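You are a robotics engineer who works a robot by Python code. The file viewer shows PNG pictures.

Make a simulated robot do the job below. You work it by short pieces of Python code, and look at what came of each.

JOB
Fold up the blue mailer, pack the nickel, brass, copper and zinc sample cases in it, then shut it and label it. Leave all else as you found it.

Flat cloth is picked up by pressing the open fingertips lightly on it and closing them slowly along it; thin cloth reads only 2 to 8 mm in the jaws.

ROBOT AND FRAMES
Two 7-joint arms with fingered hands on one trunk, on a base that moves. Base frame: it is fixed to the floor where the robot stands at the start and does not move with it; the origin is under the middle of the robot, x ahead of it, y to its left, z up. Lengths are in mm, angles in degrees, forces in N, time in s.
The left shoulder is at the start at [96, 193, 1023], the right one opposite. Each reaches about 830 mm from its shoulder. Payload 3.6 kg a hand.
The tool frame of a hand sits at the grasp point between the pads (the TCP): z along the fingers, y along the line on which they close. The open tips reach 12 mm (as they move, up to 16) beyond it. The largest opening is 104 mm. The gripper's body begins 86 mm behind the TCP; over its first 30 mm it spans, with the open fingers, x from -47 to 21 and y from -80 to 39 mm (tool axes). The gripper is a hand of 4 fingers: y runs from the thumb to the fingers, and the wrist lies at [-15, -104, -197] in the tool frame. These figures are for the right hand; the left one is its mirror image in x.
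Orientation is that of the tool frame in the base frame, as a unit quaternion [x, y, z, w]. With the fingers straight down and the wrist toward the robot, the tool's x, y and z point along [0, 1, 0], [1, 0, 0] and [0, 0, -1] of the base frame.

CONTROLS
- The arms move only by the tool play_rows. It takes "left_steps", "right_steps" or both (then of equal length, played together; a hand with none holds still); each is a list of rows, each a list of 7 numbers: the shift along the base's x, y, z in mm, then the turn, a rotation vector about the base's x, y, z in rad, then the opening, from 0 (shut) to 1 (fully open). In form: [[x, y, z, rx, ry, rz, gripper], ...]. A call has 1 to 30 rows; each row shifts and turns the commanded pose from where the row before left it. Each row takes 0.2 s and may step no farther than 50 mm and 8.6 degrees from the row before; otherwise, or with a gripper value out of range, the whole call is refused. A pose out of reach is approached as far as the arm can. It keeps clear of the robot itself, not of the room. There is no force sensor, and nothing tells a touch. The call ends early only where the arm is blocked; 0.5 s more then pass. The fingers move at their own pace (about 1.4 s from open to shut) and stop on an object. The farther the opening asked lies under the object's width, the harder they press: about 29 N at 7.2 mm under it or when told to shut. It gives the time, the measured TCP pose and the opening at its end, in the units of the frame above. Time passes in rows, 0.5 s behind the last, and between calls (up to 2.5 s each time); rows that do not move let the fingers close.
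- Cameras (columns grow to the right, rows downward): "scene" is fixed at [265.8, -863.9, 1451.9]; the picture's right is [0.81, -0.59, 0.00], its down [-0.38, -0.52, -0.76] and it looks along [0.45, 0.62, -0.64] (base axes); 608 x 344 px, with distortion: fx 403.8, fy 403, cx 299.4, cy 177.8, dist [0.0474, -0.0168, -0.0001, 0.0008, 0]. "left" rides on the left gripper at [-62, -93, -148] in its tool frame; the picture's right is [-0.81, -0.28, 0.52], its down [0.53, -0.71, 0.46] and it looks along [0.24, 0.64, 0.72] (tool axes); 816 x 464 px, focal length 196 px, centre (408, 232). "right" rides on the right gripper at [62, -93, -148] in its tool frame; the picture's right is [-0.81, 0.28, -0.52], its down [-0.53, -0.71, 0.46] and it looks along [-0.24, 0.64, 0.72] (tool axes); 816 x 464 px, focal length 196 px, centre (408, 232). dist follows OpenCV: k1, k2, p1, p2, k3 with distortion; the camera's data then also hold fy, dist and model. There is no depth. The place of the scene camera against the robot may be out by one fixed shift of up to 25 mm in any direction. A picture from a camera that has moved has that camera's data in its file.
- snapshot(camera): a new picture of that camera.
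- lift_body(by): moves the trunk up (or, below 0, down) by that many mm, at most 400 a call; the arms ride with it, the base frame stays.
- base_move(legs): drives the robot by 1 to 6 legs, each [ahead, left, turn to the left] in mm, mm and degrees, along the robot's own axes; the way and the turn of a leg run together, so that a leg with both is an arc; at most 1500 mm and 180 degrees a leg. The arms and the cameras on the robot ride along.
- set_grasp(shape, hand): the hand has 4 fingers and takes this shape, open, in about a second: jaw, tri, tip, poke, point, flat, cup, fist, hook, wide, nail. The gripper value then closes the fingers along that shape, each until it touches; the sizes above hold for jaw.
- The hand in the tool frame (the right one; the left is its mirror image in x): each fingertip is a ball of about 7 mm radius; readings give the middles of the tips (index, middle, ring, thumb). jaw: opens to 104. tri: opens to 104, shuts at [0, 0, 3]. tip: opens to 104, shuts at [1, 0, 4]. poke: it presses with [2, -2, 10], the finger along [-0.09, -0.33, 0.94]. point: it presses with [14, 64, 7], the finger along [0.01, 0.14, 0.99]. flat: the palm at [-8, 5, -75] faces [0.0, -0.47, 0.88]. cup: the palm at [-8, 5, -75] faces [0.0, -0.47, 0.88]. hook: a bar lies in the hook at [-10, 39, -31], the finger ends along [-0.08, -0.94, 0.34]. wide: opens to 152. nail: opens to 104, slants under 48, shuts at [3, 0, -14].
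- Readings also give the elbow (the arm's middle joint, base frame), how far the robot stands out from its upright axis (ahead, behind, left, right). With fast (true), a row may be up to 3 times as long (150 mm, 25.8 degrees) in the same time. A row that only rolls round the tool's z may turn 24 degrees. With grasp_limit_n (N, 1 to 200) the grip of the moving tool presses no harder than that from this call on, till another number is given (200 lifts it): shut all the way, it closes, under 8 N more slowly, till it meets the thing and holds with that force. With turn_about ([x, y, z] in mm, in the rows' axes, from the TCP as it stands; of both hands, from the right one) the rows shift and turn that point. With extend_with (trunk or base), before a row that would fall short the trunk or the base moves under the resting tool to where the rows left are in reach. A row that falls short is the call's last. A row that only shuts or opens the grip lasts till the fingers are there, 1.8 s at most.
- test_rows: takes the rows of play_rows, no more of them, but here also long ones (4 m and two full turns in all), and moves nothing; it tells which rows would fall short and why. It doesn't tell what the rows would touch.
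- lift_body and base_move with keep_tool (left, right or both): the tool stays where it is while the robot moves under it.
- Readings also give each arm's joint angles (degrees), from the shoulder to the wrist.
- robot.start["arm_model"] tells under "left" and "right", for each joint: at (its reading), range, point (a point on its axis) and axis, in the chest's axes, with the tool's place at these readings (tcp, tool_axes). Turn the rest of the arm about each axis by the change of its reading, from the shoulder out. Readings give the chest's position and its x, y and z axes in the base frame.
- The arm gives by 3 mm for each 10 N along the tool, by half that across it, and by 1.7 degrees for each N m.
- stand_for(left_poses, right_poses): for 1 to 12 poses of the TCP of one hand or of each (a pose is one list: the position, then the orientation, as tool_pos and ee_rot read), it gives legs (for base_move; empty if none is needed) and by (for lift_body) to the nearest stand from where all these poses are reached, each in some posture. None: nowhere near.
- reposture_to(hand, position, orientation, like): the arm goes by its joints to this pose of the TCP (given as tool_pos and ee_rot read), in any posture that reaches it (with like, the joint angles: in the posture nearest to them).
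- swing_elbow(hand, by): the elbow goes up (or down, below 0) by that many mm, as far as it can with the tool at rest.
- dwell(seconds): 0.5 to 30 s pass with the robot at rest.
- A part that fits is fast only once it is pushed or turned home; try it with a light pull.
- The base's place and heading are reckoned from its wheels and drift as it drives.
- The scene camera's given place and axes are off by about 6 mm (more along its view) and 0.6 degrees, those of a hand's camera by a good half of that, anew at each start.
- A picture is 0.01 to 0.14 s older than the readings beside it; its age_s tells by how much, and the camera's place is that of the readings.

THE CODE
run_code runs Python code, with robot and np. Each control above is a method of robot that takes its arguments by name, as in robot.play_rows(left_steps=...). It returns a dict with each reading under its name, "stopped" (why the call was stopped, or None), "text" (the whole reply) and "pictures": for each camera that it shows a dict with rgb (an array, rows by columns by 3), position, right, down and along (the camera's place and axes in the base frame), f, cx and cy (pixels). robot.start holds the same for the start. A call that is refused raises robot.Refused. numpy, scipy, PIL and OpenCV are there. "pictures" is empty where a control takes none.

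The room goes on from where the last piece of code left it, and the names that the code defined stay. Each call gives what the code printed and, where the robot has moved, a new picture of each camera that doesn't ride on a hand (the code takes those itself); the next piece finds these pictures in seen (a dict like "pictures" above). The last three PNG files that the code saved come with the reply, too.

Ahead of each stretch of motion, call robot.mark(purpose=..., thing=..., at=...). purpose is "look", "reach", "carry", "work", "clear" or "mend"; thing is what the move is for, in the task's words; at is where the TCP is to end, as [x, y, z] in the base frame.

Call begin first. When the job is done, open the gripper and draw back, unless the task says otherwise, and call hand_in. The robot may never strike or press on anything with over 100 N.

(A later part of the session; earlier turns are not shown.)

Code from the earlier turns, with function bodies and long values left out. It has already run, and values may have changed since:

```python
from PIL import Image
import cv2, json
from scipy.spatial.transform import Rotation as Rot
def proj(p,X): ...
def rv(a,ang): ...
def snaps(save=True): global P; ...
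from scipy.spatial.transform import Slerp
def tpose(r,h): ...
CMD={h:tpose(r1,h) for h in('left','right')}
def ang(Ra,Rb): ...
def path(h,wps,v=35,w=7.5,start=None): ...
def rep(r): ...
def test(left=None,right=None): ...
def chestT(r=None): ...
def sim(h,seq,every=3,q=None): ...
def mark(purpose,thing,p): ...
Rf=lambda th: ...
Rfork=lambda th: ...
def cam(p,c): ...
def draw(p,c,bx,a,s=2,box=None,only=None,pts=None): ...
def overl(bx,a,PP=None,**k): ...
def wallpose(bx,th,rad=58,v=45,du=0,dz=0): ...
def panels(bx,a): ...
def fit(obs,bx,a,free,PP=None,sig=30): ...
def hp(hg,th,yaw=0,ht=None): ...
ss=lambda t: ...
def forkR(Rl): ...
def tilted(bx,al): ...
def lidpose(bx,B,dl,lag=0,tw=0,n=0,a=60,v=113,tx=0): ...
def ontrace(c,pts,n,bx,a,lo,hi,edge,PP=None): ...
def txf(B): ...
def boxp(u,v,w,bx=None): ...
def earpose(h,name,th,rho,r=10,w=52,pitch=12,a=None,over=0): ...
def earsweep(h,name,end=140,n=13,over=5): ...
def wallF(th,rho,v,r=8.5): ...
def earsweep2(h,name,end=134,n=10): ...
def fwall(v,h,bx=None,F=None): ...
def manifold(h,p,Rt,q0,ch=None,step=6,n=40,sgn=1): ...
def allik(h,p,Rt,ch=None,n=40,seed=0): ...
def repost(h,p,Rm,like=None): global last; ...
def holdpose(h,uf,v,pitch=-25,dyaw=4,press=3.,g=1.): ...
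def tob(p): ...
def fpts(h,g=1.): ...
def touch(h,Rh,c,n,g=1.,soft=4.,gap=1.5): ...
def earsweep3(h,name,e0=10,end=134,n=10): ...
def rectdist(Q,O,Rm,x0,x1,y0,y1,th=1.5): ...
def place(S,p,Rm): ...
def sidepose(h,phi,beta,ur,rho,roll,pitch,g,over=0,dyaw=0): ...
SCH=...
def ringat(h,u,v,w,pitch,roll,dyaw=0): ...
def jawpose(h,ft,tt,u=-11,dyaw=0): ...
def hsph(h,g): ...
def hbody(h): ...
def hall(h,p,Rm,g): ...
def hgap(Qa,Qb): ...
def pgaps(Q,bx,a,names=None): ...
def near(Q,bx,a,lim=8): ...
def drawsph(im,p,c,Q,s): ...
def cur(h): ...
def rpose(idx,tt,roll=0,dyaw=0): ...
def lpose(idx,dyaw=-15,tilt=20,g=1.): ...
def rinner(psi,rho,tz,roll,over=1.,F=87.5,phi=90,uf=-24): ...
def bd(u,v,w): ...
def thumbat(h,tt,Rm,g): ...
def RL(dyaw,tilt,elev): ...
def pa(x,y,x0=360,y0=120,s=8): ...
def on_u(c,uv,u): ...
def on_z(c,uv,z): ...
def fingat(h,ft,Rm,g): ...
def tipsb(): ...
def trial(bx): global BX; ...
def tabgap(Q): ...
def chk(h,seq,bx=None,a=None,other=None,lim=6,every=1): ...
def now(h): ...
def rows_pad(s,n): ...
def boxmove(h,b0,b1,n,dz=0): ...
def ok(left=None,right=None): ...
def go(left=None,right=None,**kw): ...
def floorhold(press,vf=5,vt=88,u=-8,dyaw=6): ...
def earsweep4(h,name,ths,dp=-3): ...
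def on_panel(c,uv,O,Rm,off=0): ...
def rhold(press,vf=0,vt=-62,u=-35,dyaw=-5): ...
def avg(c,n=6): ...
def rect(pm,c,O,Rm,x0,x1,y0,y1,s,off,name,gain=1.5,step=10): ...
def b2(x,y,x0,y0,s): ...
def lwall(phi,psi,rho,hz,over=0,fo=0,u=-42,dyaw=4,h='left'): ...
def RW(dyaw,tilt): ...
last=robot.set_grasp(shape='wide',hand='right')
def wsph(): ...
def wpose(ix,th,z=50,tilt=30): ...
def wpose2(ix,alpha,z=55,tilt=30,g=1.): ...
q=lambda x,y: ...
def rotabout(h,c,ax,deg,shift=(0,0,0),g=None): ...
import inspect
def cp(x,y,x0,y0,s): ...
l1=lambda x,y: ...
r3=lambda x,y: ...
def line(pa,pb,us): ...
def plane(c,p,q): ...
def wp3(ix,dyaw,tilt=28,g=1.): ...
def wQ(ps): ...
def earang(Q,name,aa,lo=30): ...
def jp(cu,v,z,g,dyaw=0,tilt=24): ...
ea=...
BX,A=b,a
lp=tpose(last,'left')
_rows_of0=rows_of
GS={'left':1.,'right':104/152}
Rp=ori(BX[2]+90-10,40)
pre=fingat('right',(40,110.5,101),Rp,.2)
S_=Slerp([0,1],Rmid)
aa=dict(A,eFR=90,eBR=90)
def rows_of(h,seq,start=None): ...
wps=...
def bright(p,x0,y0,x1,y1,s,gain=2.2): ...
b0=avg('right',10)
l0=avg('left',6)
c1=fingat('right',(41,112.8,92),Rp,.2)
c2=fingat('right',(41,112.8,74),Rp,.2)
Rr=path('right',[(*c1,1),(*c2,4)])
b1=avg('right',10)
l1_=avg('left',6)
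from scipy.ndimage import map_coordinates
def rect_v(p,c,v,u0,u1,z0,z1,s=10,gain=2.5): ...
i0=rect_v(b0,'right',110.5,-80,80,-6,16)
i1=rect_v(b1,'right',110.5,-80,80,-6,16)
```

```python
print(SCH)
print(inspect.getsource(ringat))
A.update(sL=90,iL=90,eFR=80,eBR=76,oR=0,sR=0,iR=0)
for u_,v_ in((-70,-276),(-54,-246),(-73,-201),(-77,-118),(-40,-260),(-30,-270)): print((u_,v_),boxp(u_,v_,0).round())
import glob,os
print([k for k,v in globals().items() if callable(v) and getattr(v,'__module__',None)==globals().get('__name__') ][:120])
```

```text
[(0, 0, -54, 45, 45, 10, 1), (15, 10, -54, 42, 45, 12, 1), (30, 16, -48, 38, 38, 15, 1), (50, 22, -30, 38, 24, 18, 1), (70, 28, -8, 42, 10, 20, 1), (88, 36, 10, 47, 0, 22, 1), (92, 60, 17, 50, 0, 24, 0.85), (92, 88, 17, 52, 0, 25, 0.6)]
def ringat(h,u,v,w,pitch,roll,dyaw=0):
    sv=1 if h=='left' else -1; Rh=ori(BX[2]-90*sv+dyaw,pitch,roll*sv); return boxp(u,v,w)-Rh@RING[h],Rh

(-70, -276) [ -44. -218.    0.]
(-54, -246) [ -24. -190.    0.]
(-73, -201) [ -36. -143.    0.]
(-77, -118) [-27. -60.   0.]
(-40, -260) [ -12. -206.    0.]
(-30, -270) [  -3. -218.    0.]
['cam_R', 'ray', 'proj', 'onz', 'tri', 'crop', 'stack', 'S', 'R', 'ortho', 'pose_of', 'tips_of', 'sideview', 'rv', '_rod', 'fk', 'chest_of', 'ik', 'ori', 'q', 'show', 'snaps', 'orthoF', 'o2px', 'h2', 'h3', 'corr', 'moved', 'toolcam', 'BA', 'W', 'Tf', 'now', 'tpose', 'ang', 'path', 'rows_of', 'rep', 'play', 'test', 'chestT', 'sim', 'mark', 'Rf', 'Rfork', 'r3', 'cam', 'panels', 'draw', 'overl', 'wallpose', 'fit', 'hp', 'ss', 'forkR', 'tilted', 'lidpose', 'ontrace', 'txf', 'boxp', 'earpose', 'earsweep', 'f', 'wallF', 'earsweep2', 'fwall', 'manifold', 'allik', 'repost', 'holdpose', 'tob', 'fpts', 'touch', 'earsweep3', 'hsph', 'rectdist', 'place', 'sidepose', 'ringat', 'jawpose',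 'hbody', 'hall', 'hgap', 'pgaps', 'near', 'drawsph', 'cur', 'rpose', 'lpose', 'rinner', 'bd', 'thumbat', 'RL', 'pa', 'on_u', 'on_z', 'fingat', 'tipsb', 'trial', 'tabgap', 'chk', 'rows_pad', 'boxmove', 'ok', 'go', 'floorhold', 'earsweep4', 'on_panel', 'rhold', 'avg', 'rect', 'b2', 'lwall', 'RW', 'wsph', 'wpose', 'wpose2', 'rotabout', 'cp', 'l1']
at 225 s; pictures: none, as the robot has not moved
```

```python
snaps(False)
ps_=avg('scene',8); pl_=avg('left',6)
Image.fromarray(draw(ps_,'scene',BX,A,10,box=(225,185,305,265),only=['eBR','B','base'])).save('c1.png')
Image.fromarray(draw(pl_,'left',BX,A,9,box=(280,95,400,200),only=['eBR','eFR','base'])).save('c2.png')
SEQ=[];AAS=[]
for phi,beta,ur,rho,roll,pitch,g in SCH:
    ps,info=sidepose('right',phi,beta,ur,rho,roll,pitch,g); aa=dict(A,oR=phi,sR=beta/2,iR=beta/2,eFR=90,eBR=90); Q=hall('right',*ps)
    print(phi,beta,info,near(Q,BX,aa,8),'tab',round(tabgap(Q),1)); SEQ.append(ps); AAS.append(aa)
```

```text
0 0 {'ring': [-54.0, -246.0, -30.0], 'thumb': [-72.0, -360.0, -71.0], 'th_out': np.float64(129.4), 't': np.float64(32.5)} {'iR': 0.3} tab 18.6
15 10 {'ring': [-54.0, -249.0, 15.0], 'thumb': [-72.0, -361.0, -30.0], 'th_out': np.float64(135.2), 't': np.float64(30.25)} {'iR': 0.5} tab 22.9
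30 16 {'ring': [-48.0, -238.0, 52.0], 'thumb': [-69.0, -348.0, 3.0], 'th_out': np.float64(133.1), 't': np.float64(30.25)} {'iR': 0.7} tab 40.7
50 22 {'ring': [-30.0, -198.0, 99.0], 'thumb': [-55.0, -307.0, 49.0], 'th_out': np.float64(120.4), 't': np.float64(16.25)} {'iR': -0.3} tab 52.6
70 28 {'ring': [-8.0, -151.0, 125.0], 'thumb': [-35.0, -261.0, 78.0], 'th_out': np.float64(106.6), 't': np.float64(12.75)} {'iR': -0.1} tab 70.4
88 36 {'ring': [10.0, -102.0, 132.0], 'thumb': [-18.0, -211.0, 85.0], 'th_out': np.float64(82.5), 't': np.float64(11.75)} {'iR': -0.1} tab 77.2
92 60 {'ring': [17.0, -73.0, 120.0], 'thumb': [-11.0, -167.0, 76.0], 'th_out': np.float64(42.9), 't': np.float64(12.25)} {'iR': -0.2} tab 67.8
92 88 {'ring': [17.0, -58.0, 97.0], 'thumb': [-11.0, -128.0, 62.0], 'th_out': np.float64(3.5), 't': np.float64(12.0)} {'eFR': 4.3, 'oR': 3.5, 'iR': -0.1} tab 53.9
at 225 s; pictures: c1.png, c2.png
```

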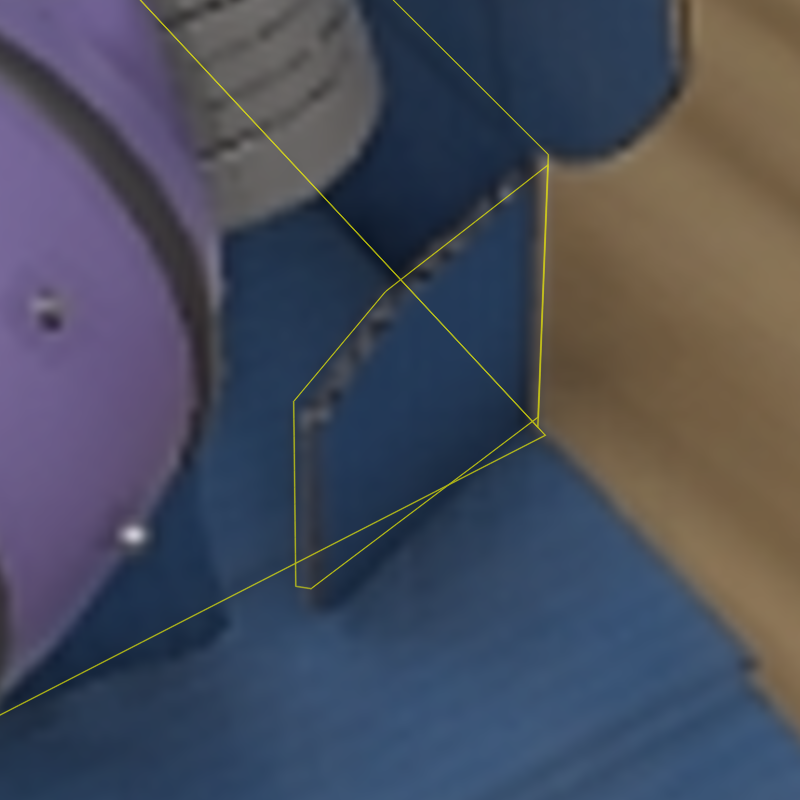

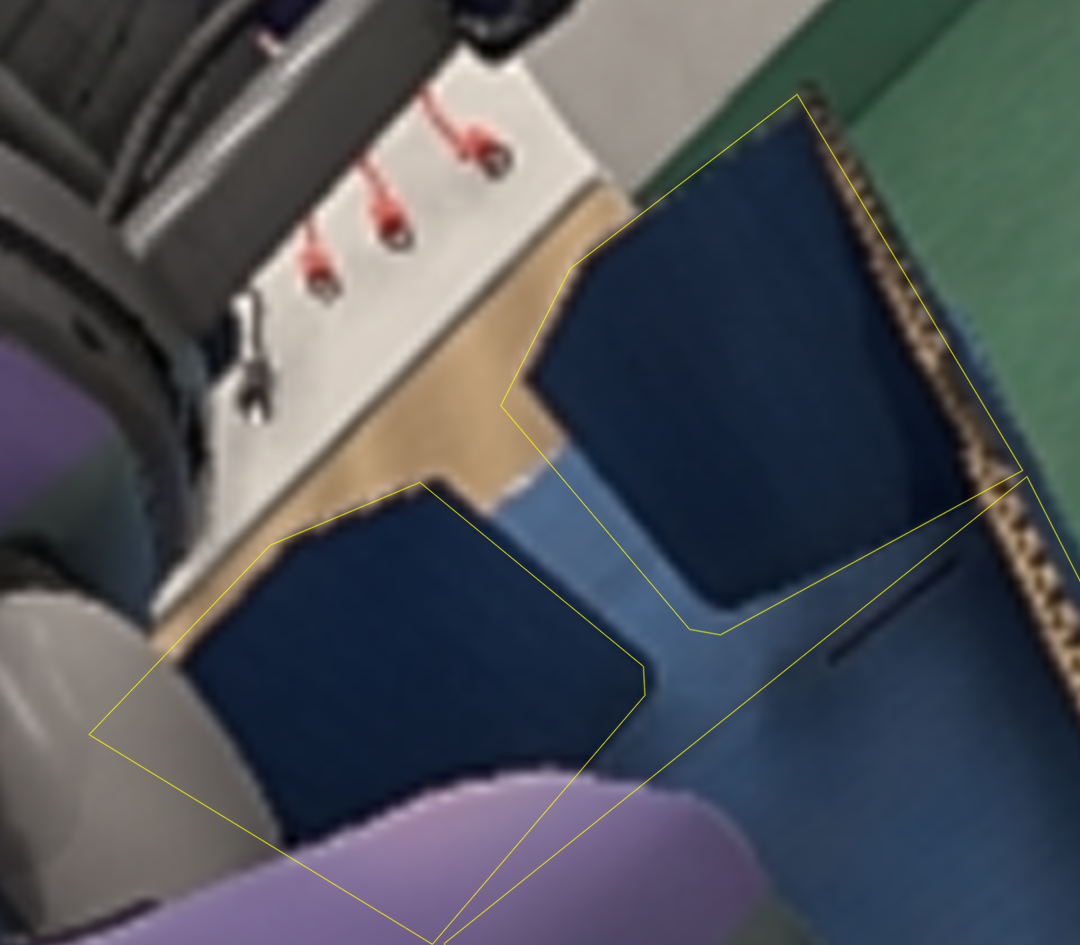

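```python
def rows_of(h,seq,start=None):
    return [list(x[:6])+[float(np.clip(s[2]*GS[h],0,1))] for x,s in zip(_rows_of0(h,seq,start),seq)]
A.update(eFR=74,eBR=72)
S_=Slerp([0,1],Rot.from_matrix([RW(0,24),Rp]))
up=fingat('right',(40,110,103),Rp,.2)
wps=[(*up,2),(up[0]+bd(-8,-35,10),S_(.9).as_matrix(),.2,2),(boxp(-4,-30,128),S_(.6).as_matrix(),.35,4),(boxp(-10,-125,118),S_(.2).as_matrix(),.6,5),(boxp(-4,-152,75),S_(.03).as_matrix(),.66,2),(*jp(-2,-143,52,.66),1)]
R1=path('right',wps)
R2=path('right',[(*jp(-2,-98,50,.66),2),(*jp(-2,-76,50,.82),1),(*jp(-2,-62,50,1.04),2),(*jp(-2,-62,50,1.04),1)],start=R1[-1])
lp=tpose(last,'left')
chk('right',R1,other=(*lp,.1),lim=6)
Q=hall('right',*R2[-1]); aa=dict(A); print(ea('eFR'),ea('eBR'),{k:x for k,x in near(Q,BX,aa).items() if k[0]!='e'})
print(len(R1),ok(right=R1+R2))
```

```text
right 0 {'oL': 3.0, 'sL': 2.3, 'iL': 2.3, 'hand': np.float64(7.9)}
    right 1 {'hand': np.float64(8.3)}
    right 2 {'hand': np.float64(9.0)}
    right 3 {'hand': np.float64(9.2)}
    right 15 {'eBR': 3.2}
170.0 170.0 {'B': 3.6}
16 True
at 225 s; pictures: scene
```

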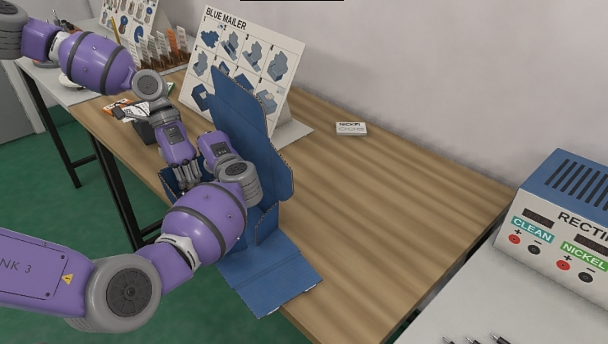

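```python
R2=path('right',[(*jp(-2.5,-98,50,.66),2),(*jp(-2.5,-76,50,.85),1),(*jp(-2.5,-62,50,.99),2),(*jp(-2.5,-62,50,.99),1)],start=R1[-1])
mark('work','blue mailer right ears',R2[-1][0])
go(right=R1+R2); snaps(False); A.update(eFR=168,eBR=168); overl(BX,A)
```

```text
left err [ 1.2 -1.3  6.7] w 11.0 [[-41.5, 106.0, 21.5], [-28.1, 105.0, 21.6], [-12.4, 104.3, 24.9], [-41.1, 122.6, 23.3]]
  right err [-0.9 -1.1  0.2] w 103.9 [[52.1, -60.4, 55.1], [53.8, -66.3, 40.3], [55.5, -77.7, 25.7], [-62.2, -63.9, 49.8]]
  t 229.9 None []
at 230 s; pictures: scene, s.png, l.png, r.png
```

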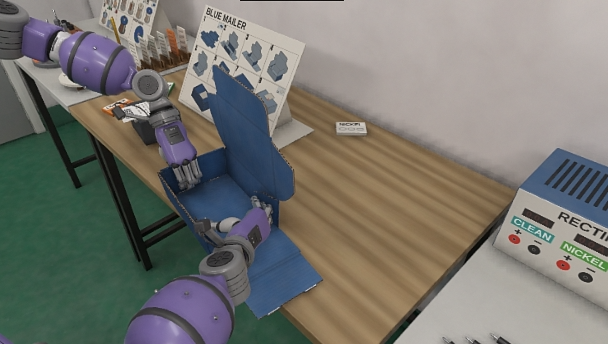

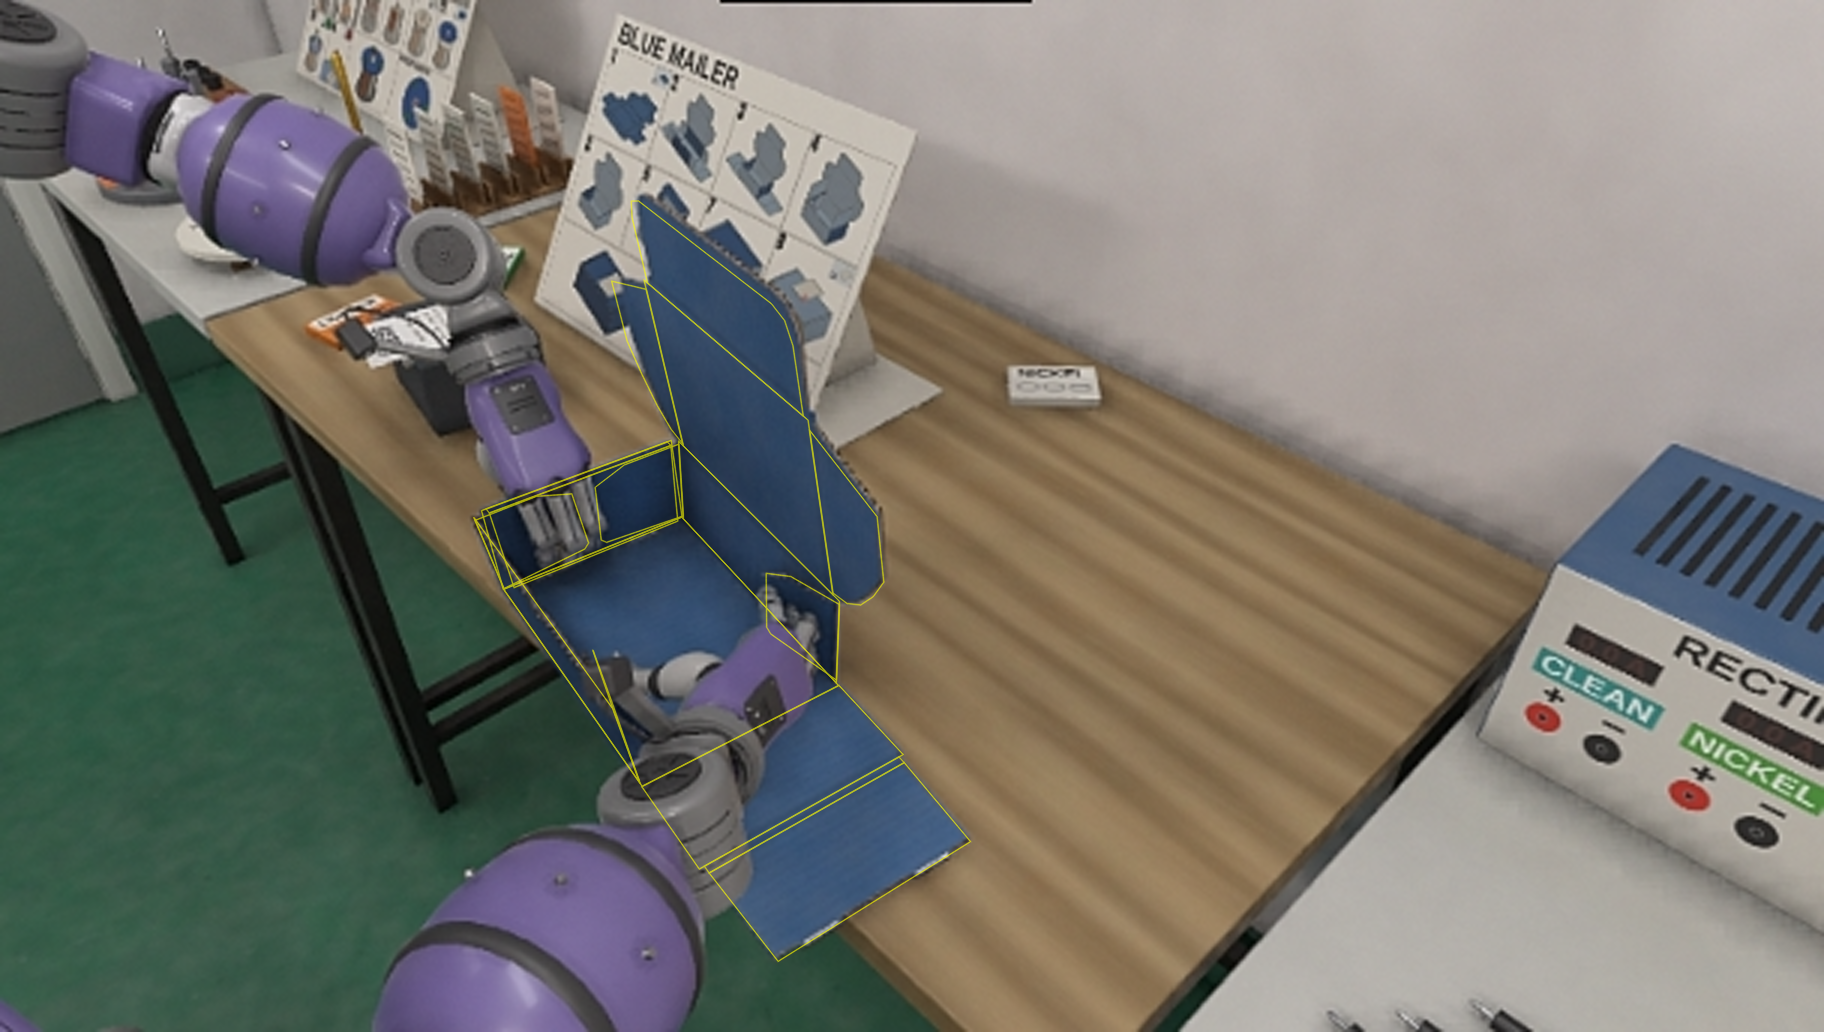

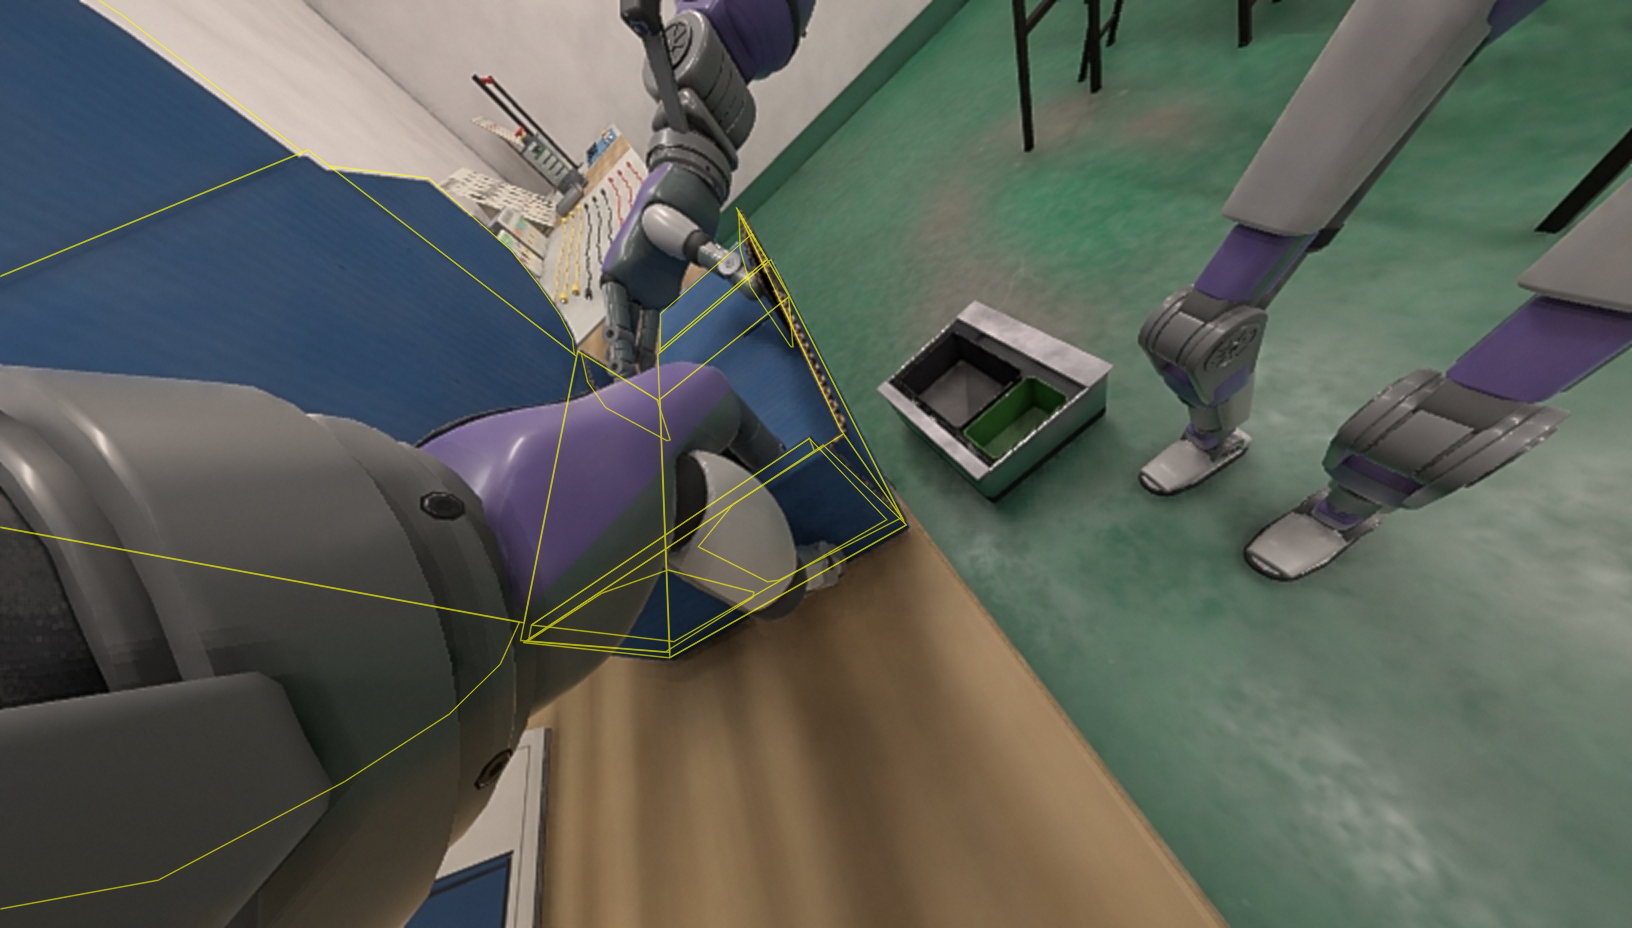

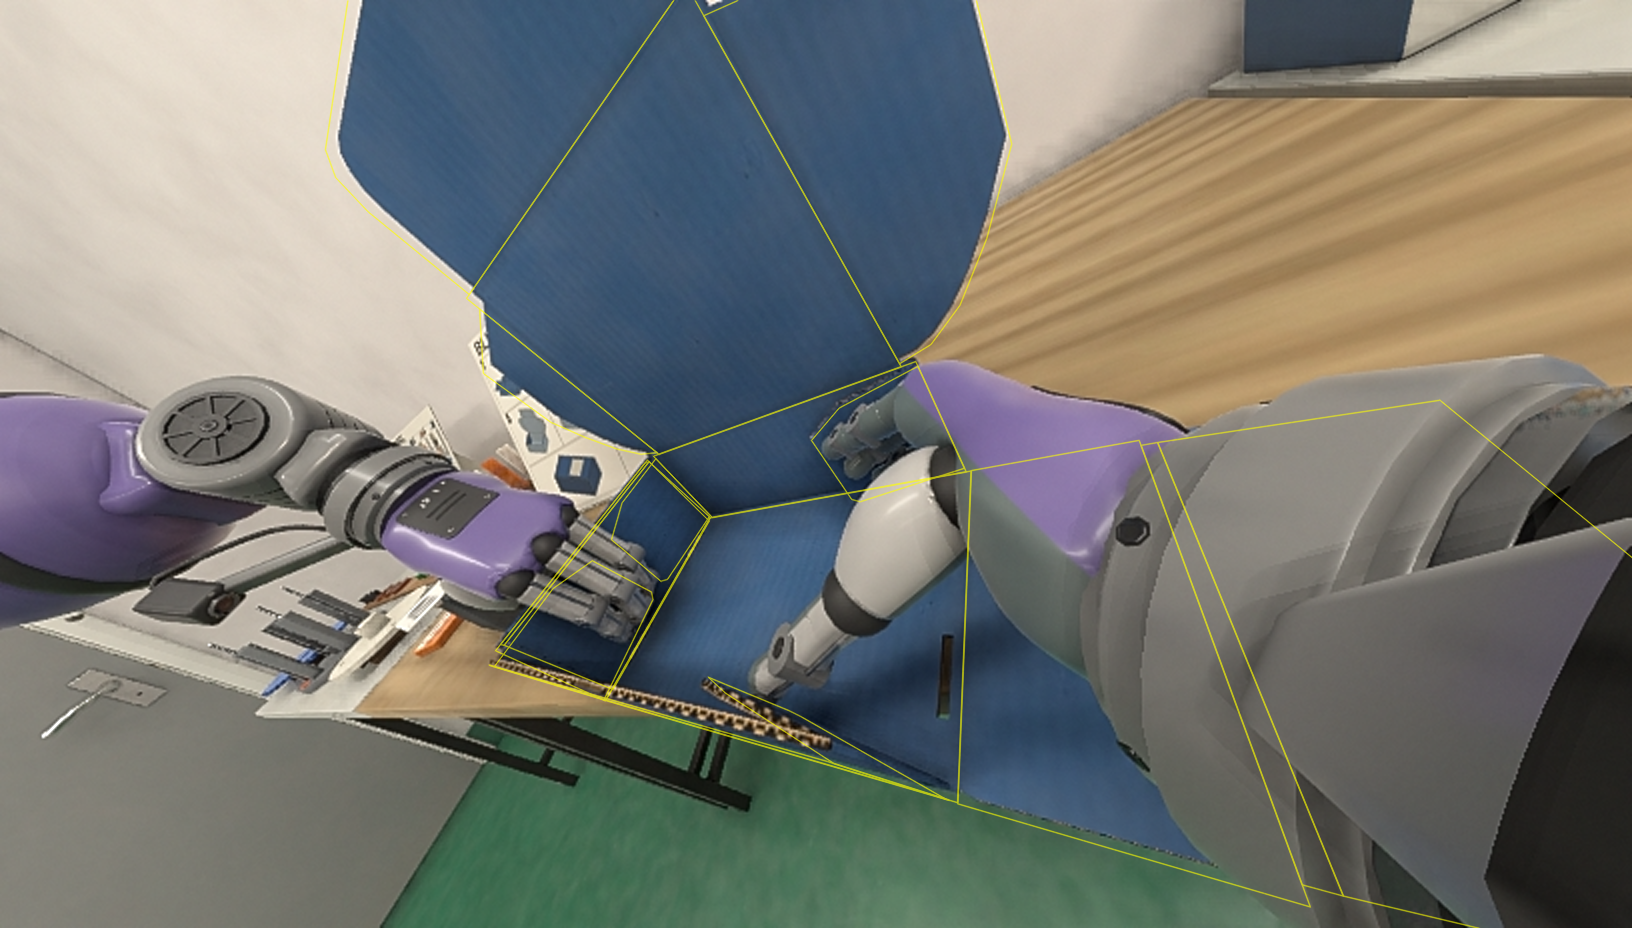

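```python
BX[0]+=.7; BX[2]=-8.4; A.update(F=85.5,B=86,lid=7.5,eFR=88,eBR=88)
SEQ=[];AAS=[]
for phi,beta,ur,rho,roll,pitch,g in SCH:
    ps,info=sidepose('right',phi,beta,ur,rho,roll,pitch,g); SEQ.append(ps); AAS.append(dict(A,oR=phi,sR=beta/2,iR=beta/2,eFR=90,eBR=90))
R_0=SEQ[0][1]; S_=Slerp([0,1],Rot.from_matrix([RW(0,24),R_0])); print(ang(RW(0,24),R_0),tob(SEQ[0][0]).round())
wps=[(*jp(-3,-100,51,.9),1),(*jp(-4,-140,55,.9),1),(boxp(-30,-200,68),S_(.2).as_matrix(),1,3),(boxp(-105,-275,45),S_(.65).as_matrix(),1,4),(SEQ[0][0]+bd(-42,0,18),S_(.95).as_matrix(),1,3),(SEQ[0][0]+bd(-22,0,-6),R_0,1,1),(SEQ[0][0]+bd(0,0,-6),R_0,1,1)]
R1=path('right',wps); chk('right',R1[2:],lim=10)
R2=path('right',[(*SEQ[0],1)]+[(*s,2) for s in SEQ[1:6]],start=R1[-1])
print(len(R1),len(R2),[round(tabgap(hall('right',*s))) for s in R2],ok(right=R1+R2))
```

```text
126.54147319560428 [ -74. -301.  -59.]
    right 14 {'iR': 9.1}
    right 17 {'iR': 4.6}
20 11 [17, 17, 21, 29, 40, 44, 51, 62, 70, 75, 77] True
at 231 s; pictures: scene
```

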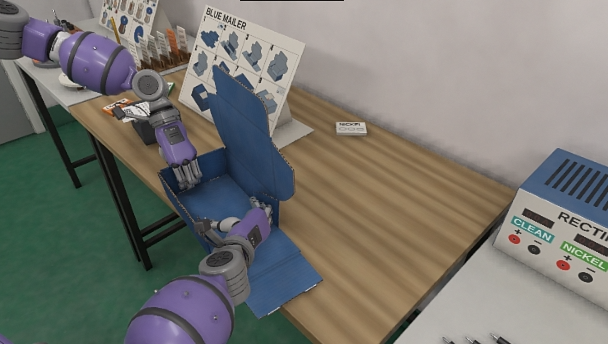

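```python
p,Rm=CMD['left']; L=path('left',[(p+[0,0,-4],Rm,0.,6)])
mark('reach','blue mailer right side wall',R1[-1][0])
go(left=L,right=R1); snaps(False); overl(BX,A)
```

```text
left err [-0.3  0.2 10.4] w 11.3 [[-43.2, 107.6, 21.2], [-29.8, 106.5, 21.3], [-14.1, 105.7, 24.6], [-42.7, 124.2, 23.0]]
  right err [-1.1  1.4 -0.7] w 104.6 [[-77.1, -241.3, -62.5], [-65.2, -242.1, -51.1], [-55.0, -243.6, -36.7], [-72.8, -357.2, -77.5]]
  t 235.6 None []
at 236 s; pictures: scene, s.png, l.png, r.png
```

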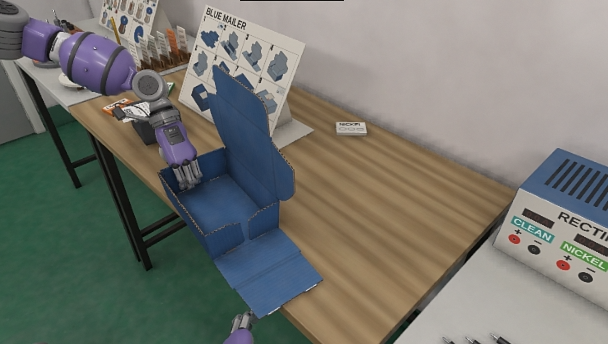

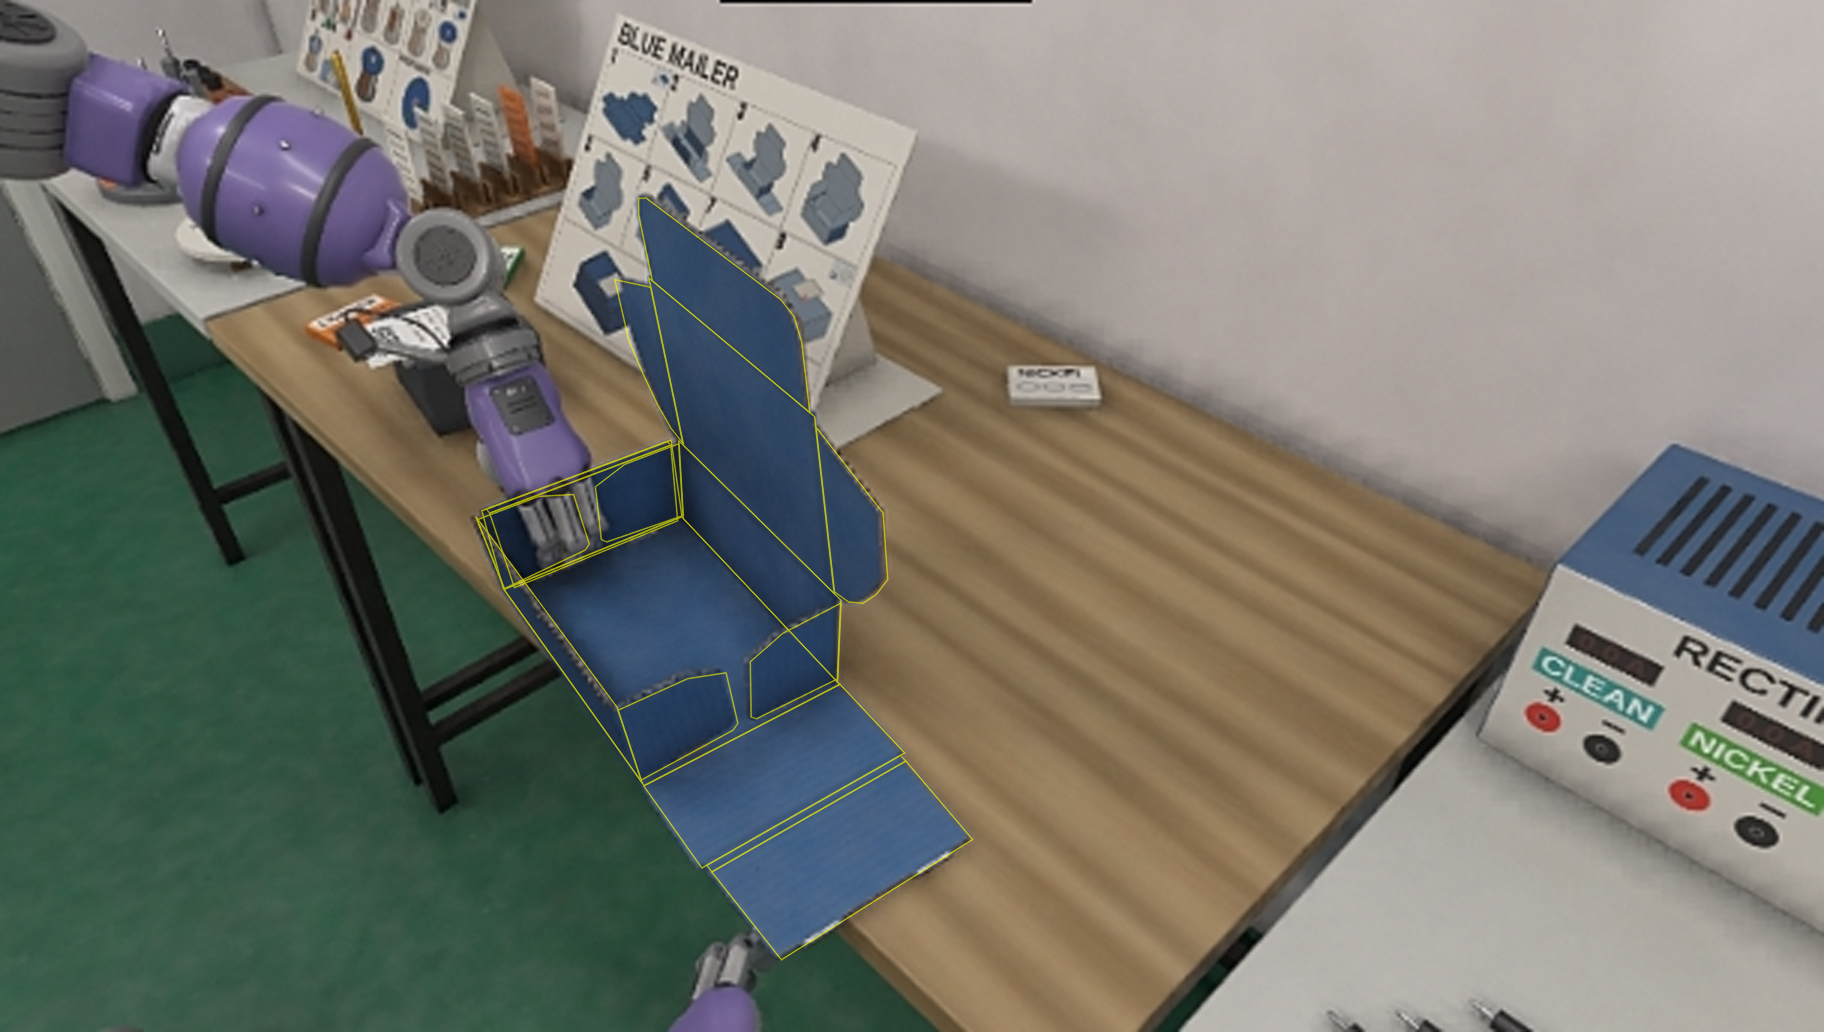

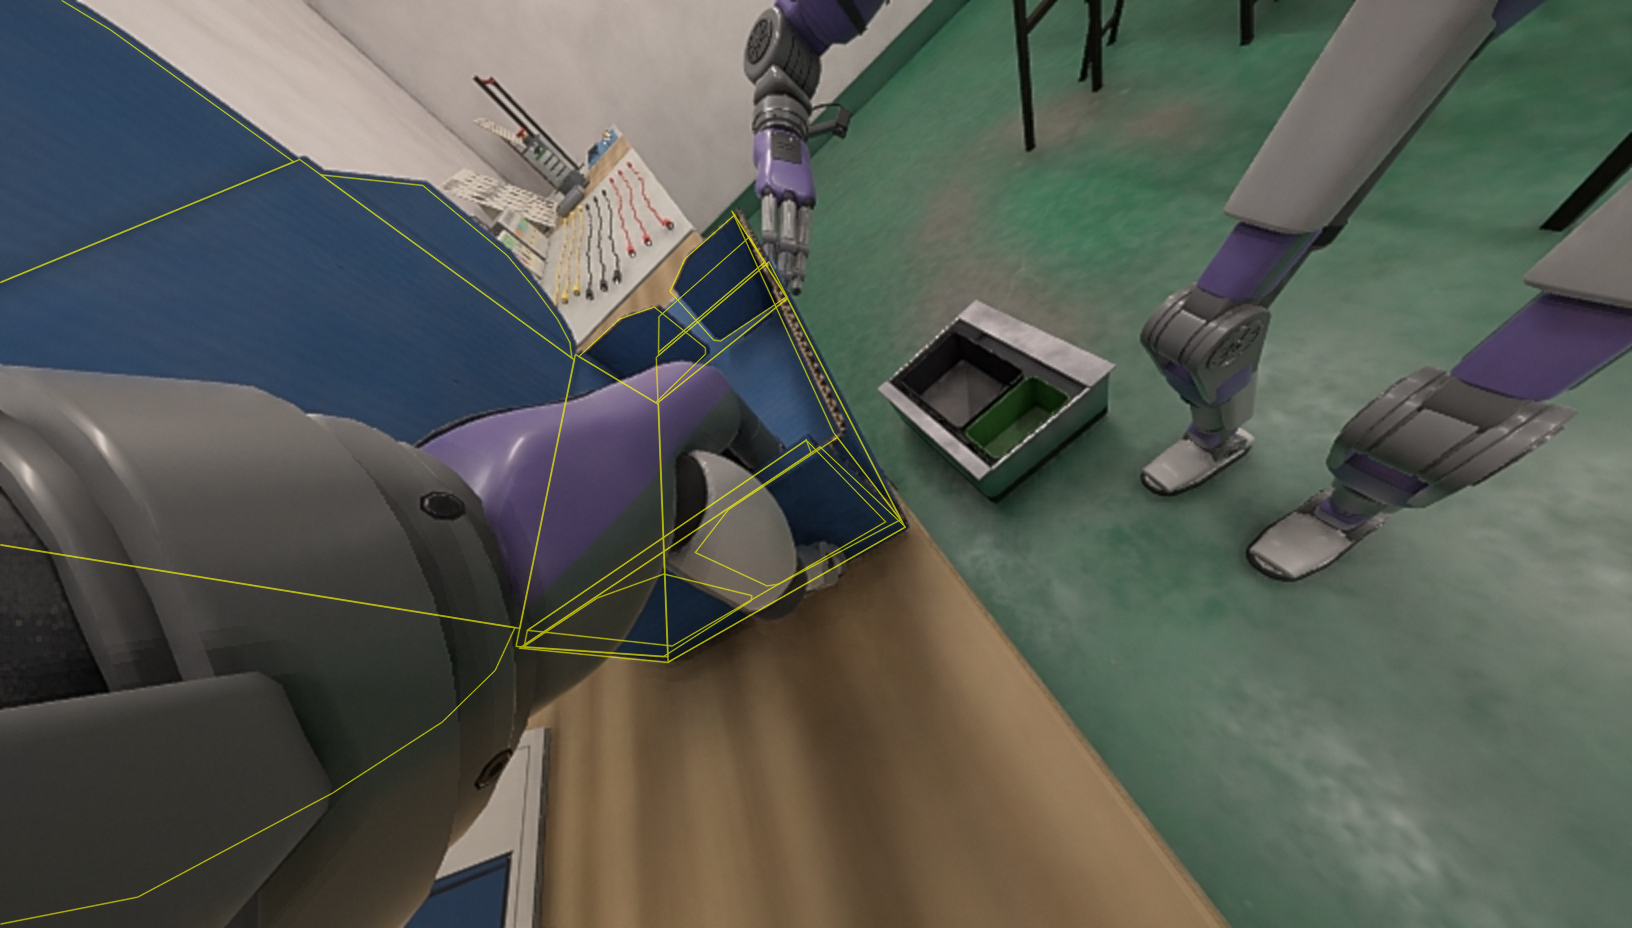

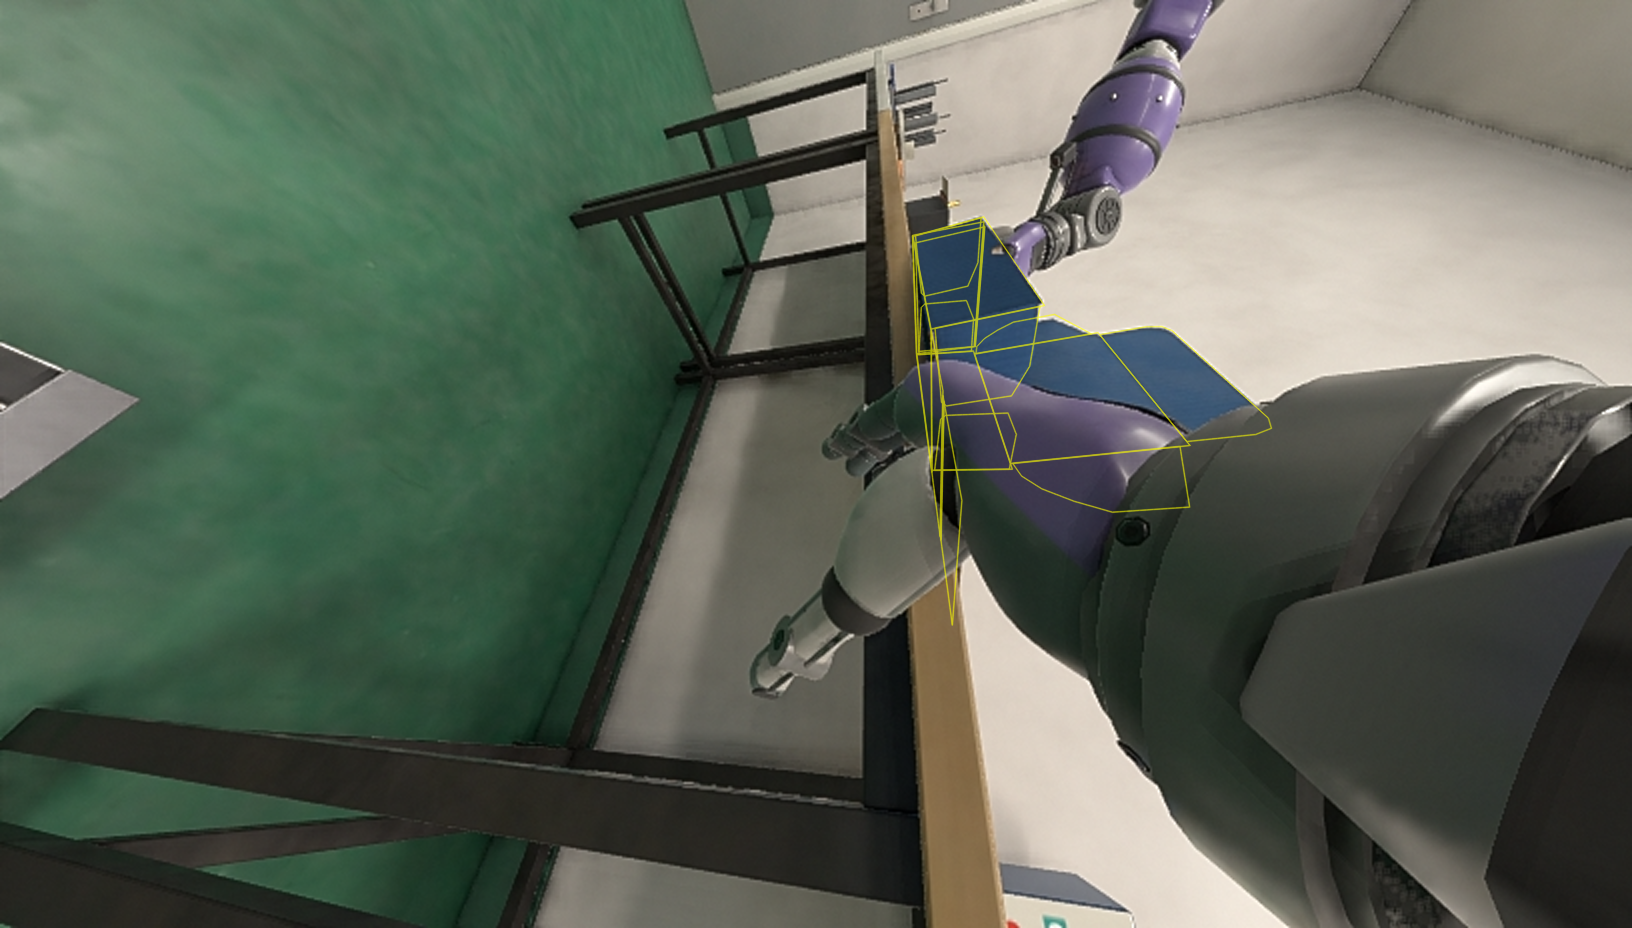

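```python
R2=path('right',[(*SEQ[0],1)]+[(*s,2) for s in SEQ[1:6]])
mark('work','blue mailer right side wall',R2[-1][0])
go(right=R2); snaps(False); A.update(oR=88,sR=18,iR=18,eFR=90,eBR=90); overl(BX,A)
```

```text
left err [4.4 0.9 9.3] w 11.3 [[-38.2, 108.6, 22.1], [-26.2, 108.6, 21.9], [-8.9, 109.8, 25.0], [-39.0, 127.2, 20.6]]
  right err [-1.7 -0.9 -1.3] w 103.4 [[-26.5, -105.7, 126.0], [-9.1, -102.3, 126.5], [7.9, -101.6, 130.4], [-19.2, -211.2, 84.3]]
  t 238.3 None []
at 238 s; pictures: scene, s.png, l.png, r.png
```

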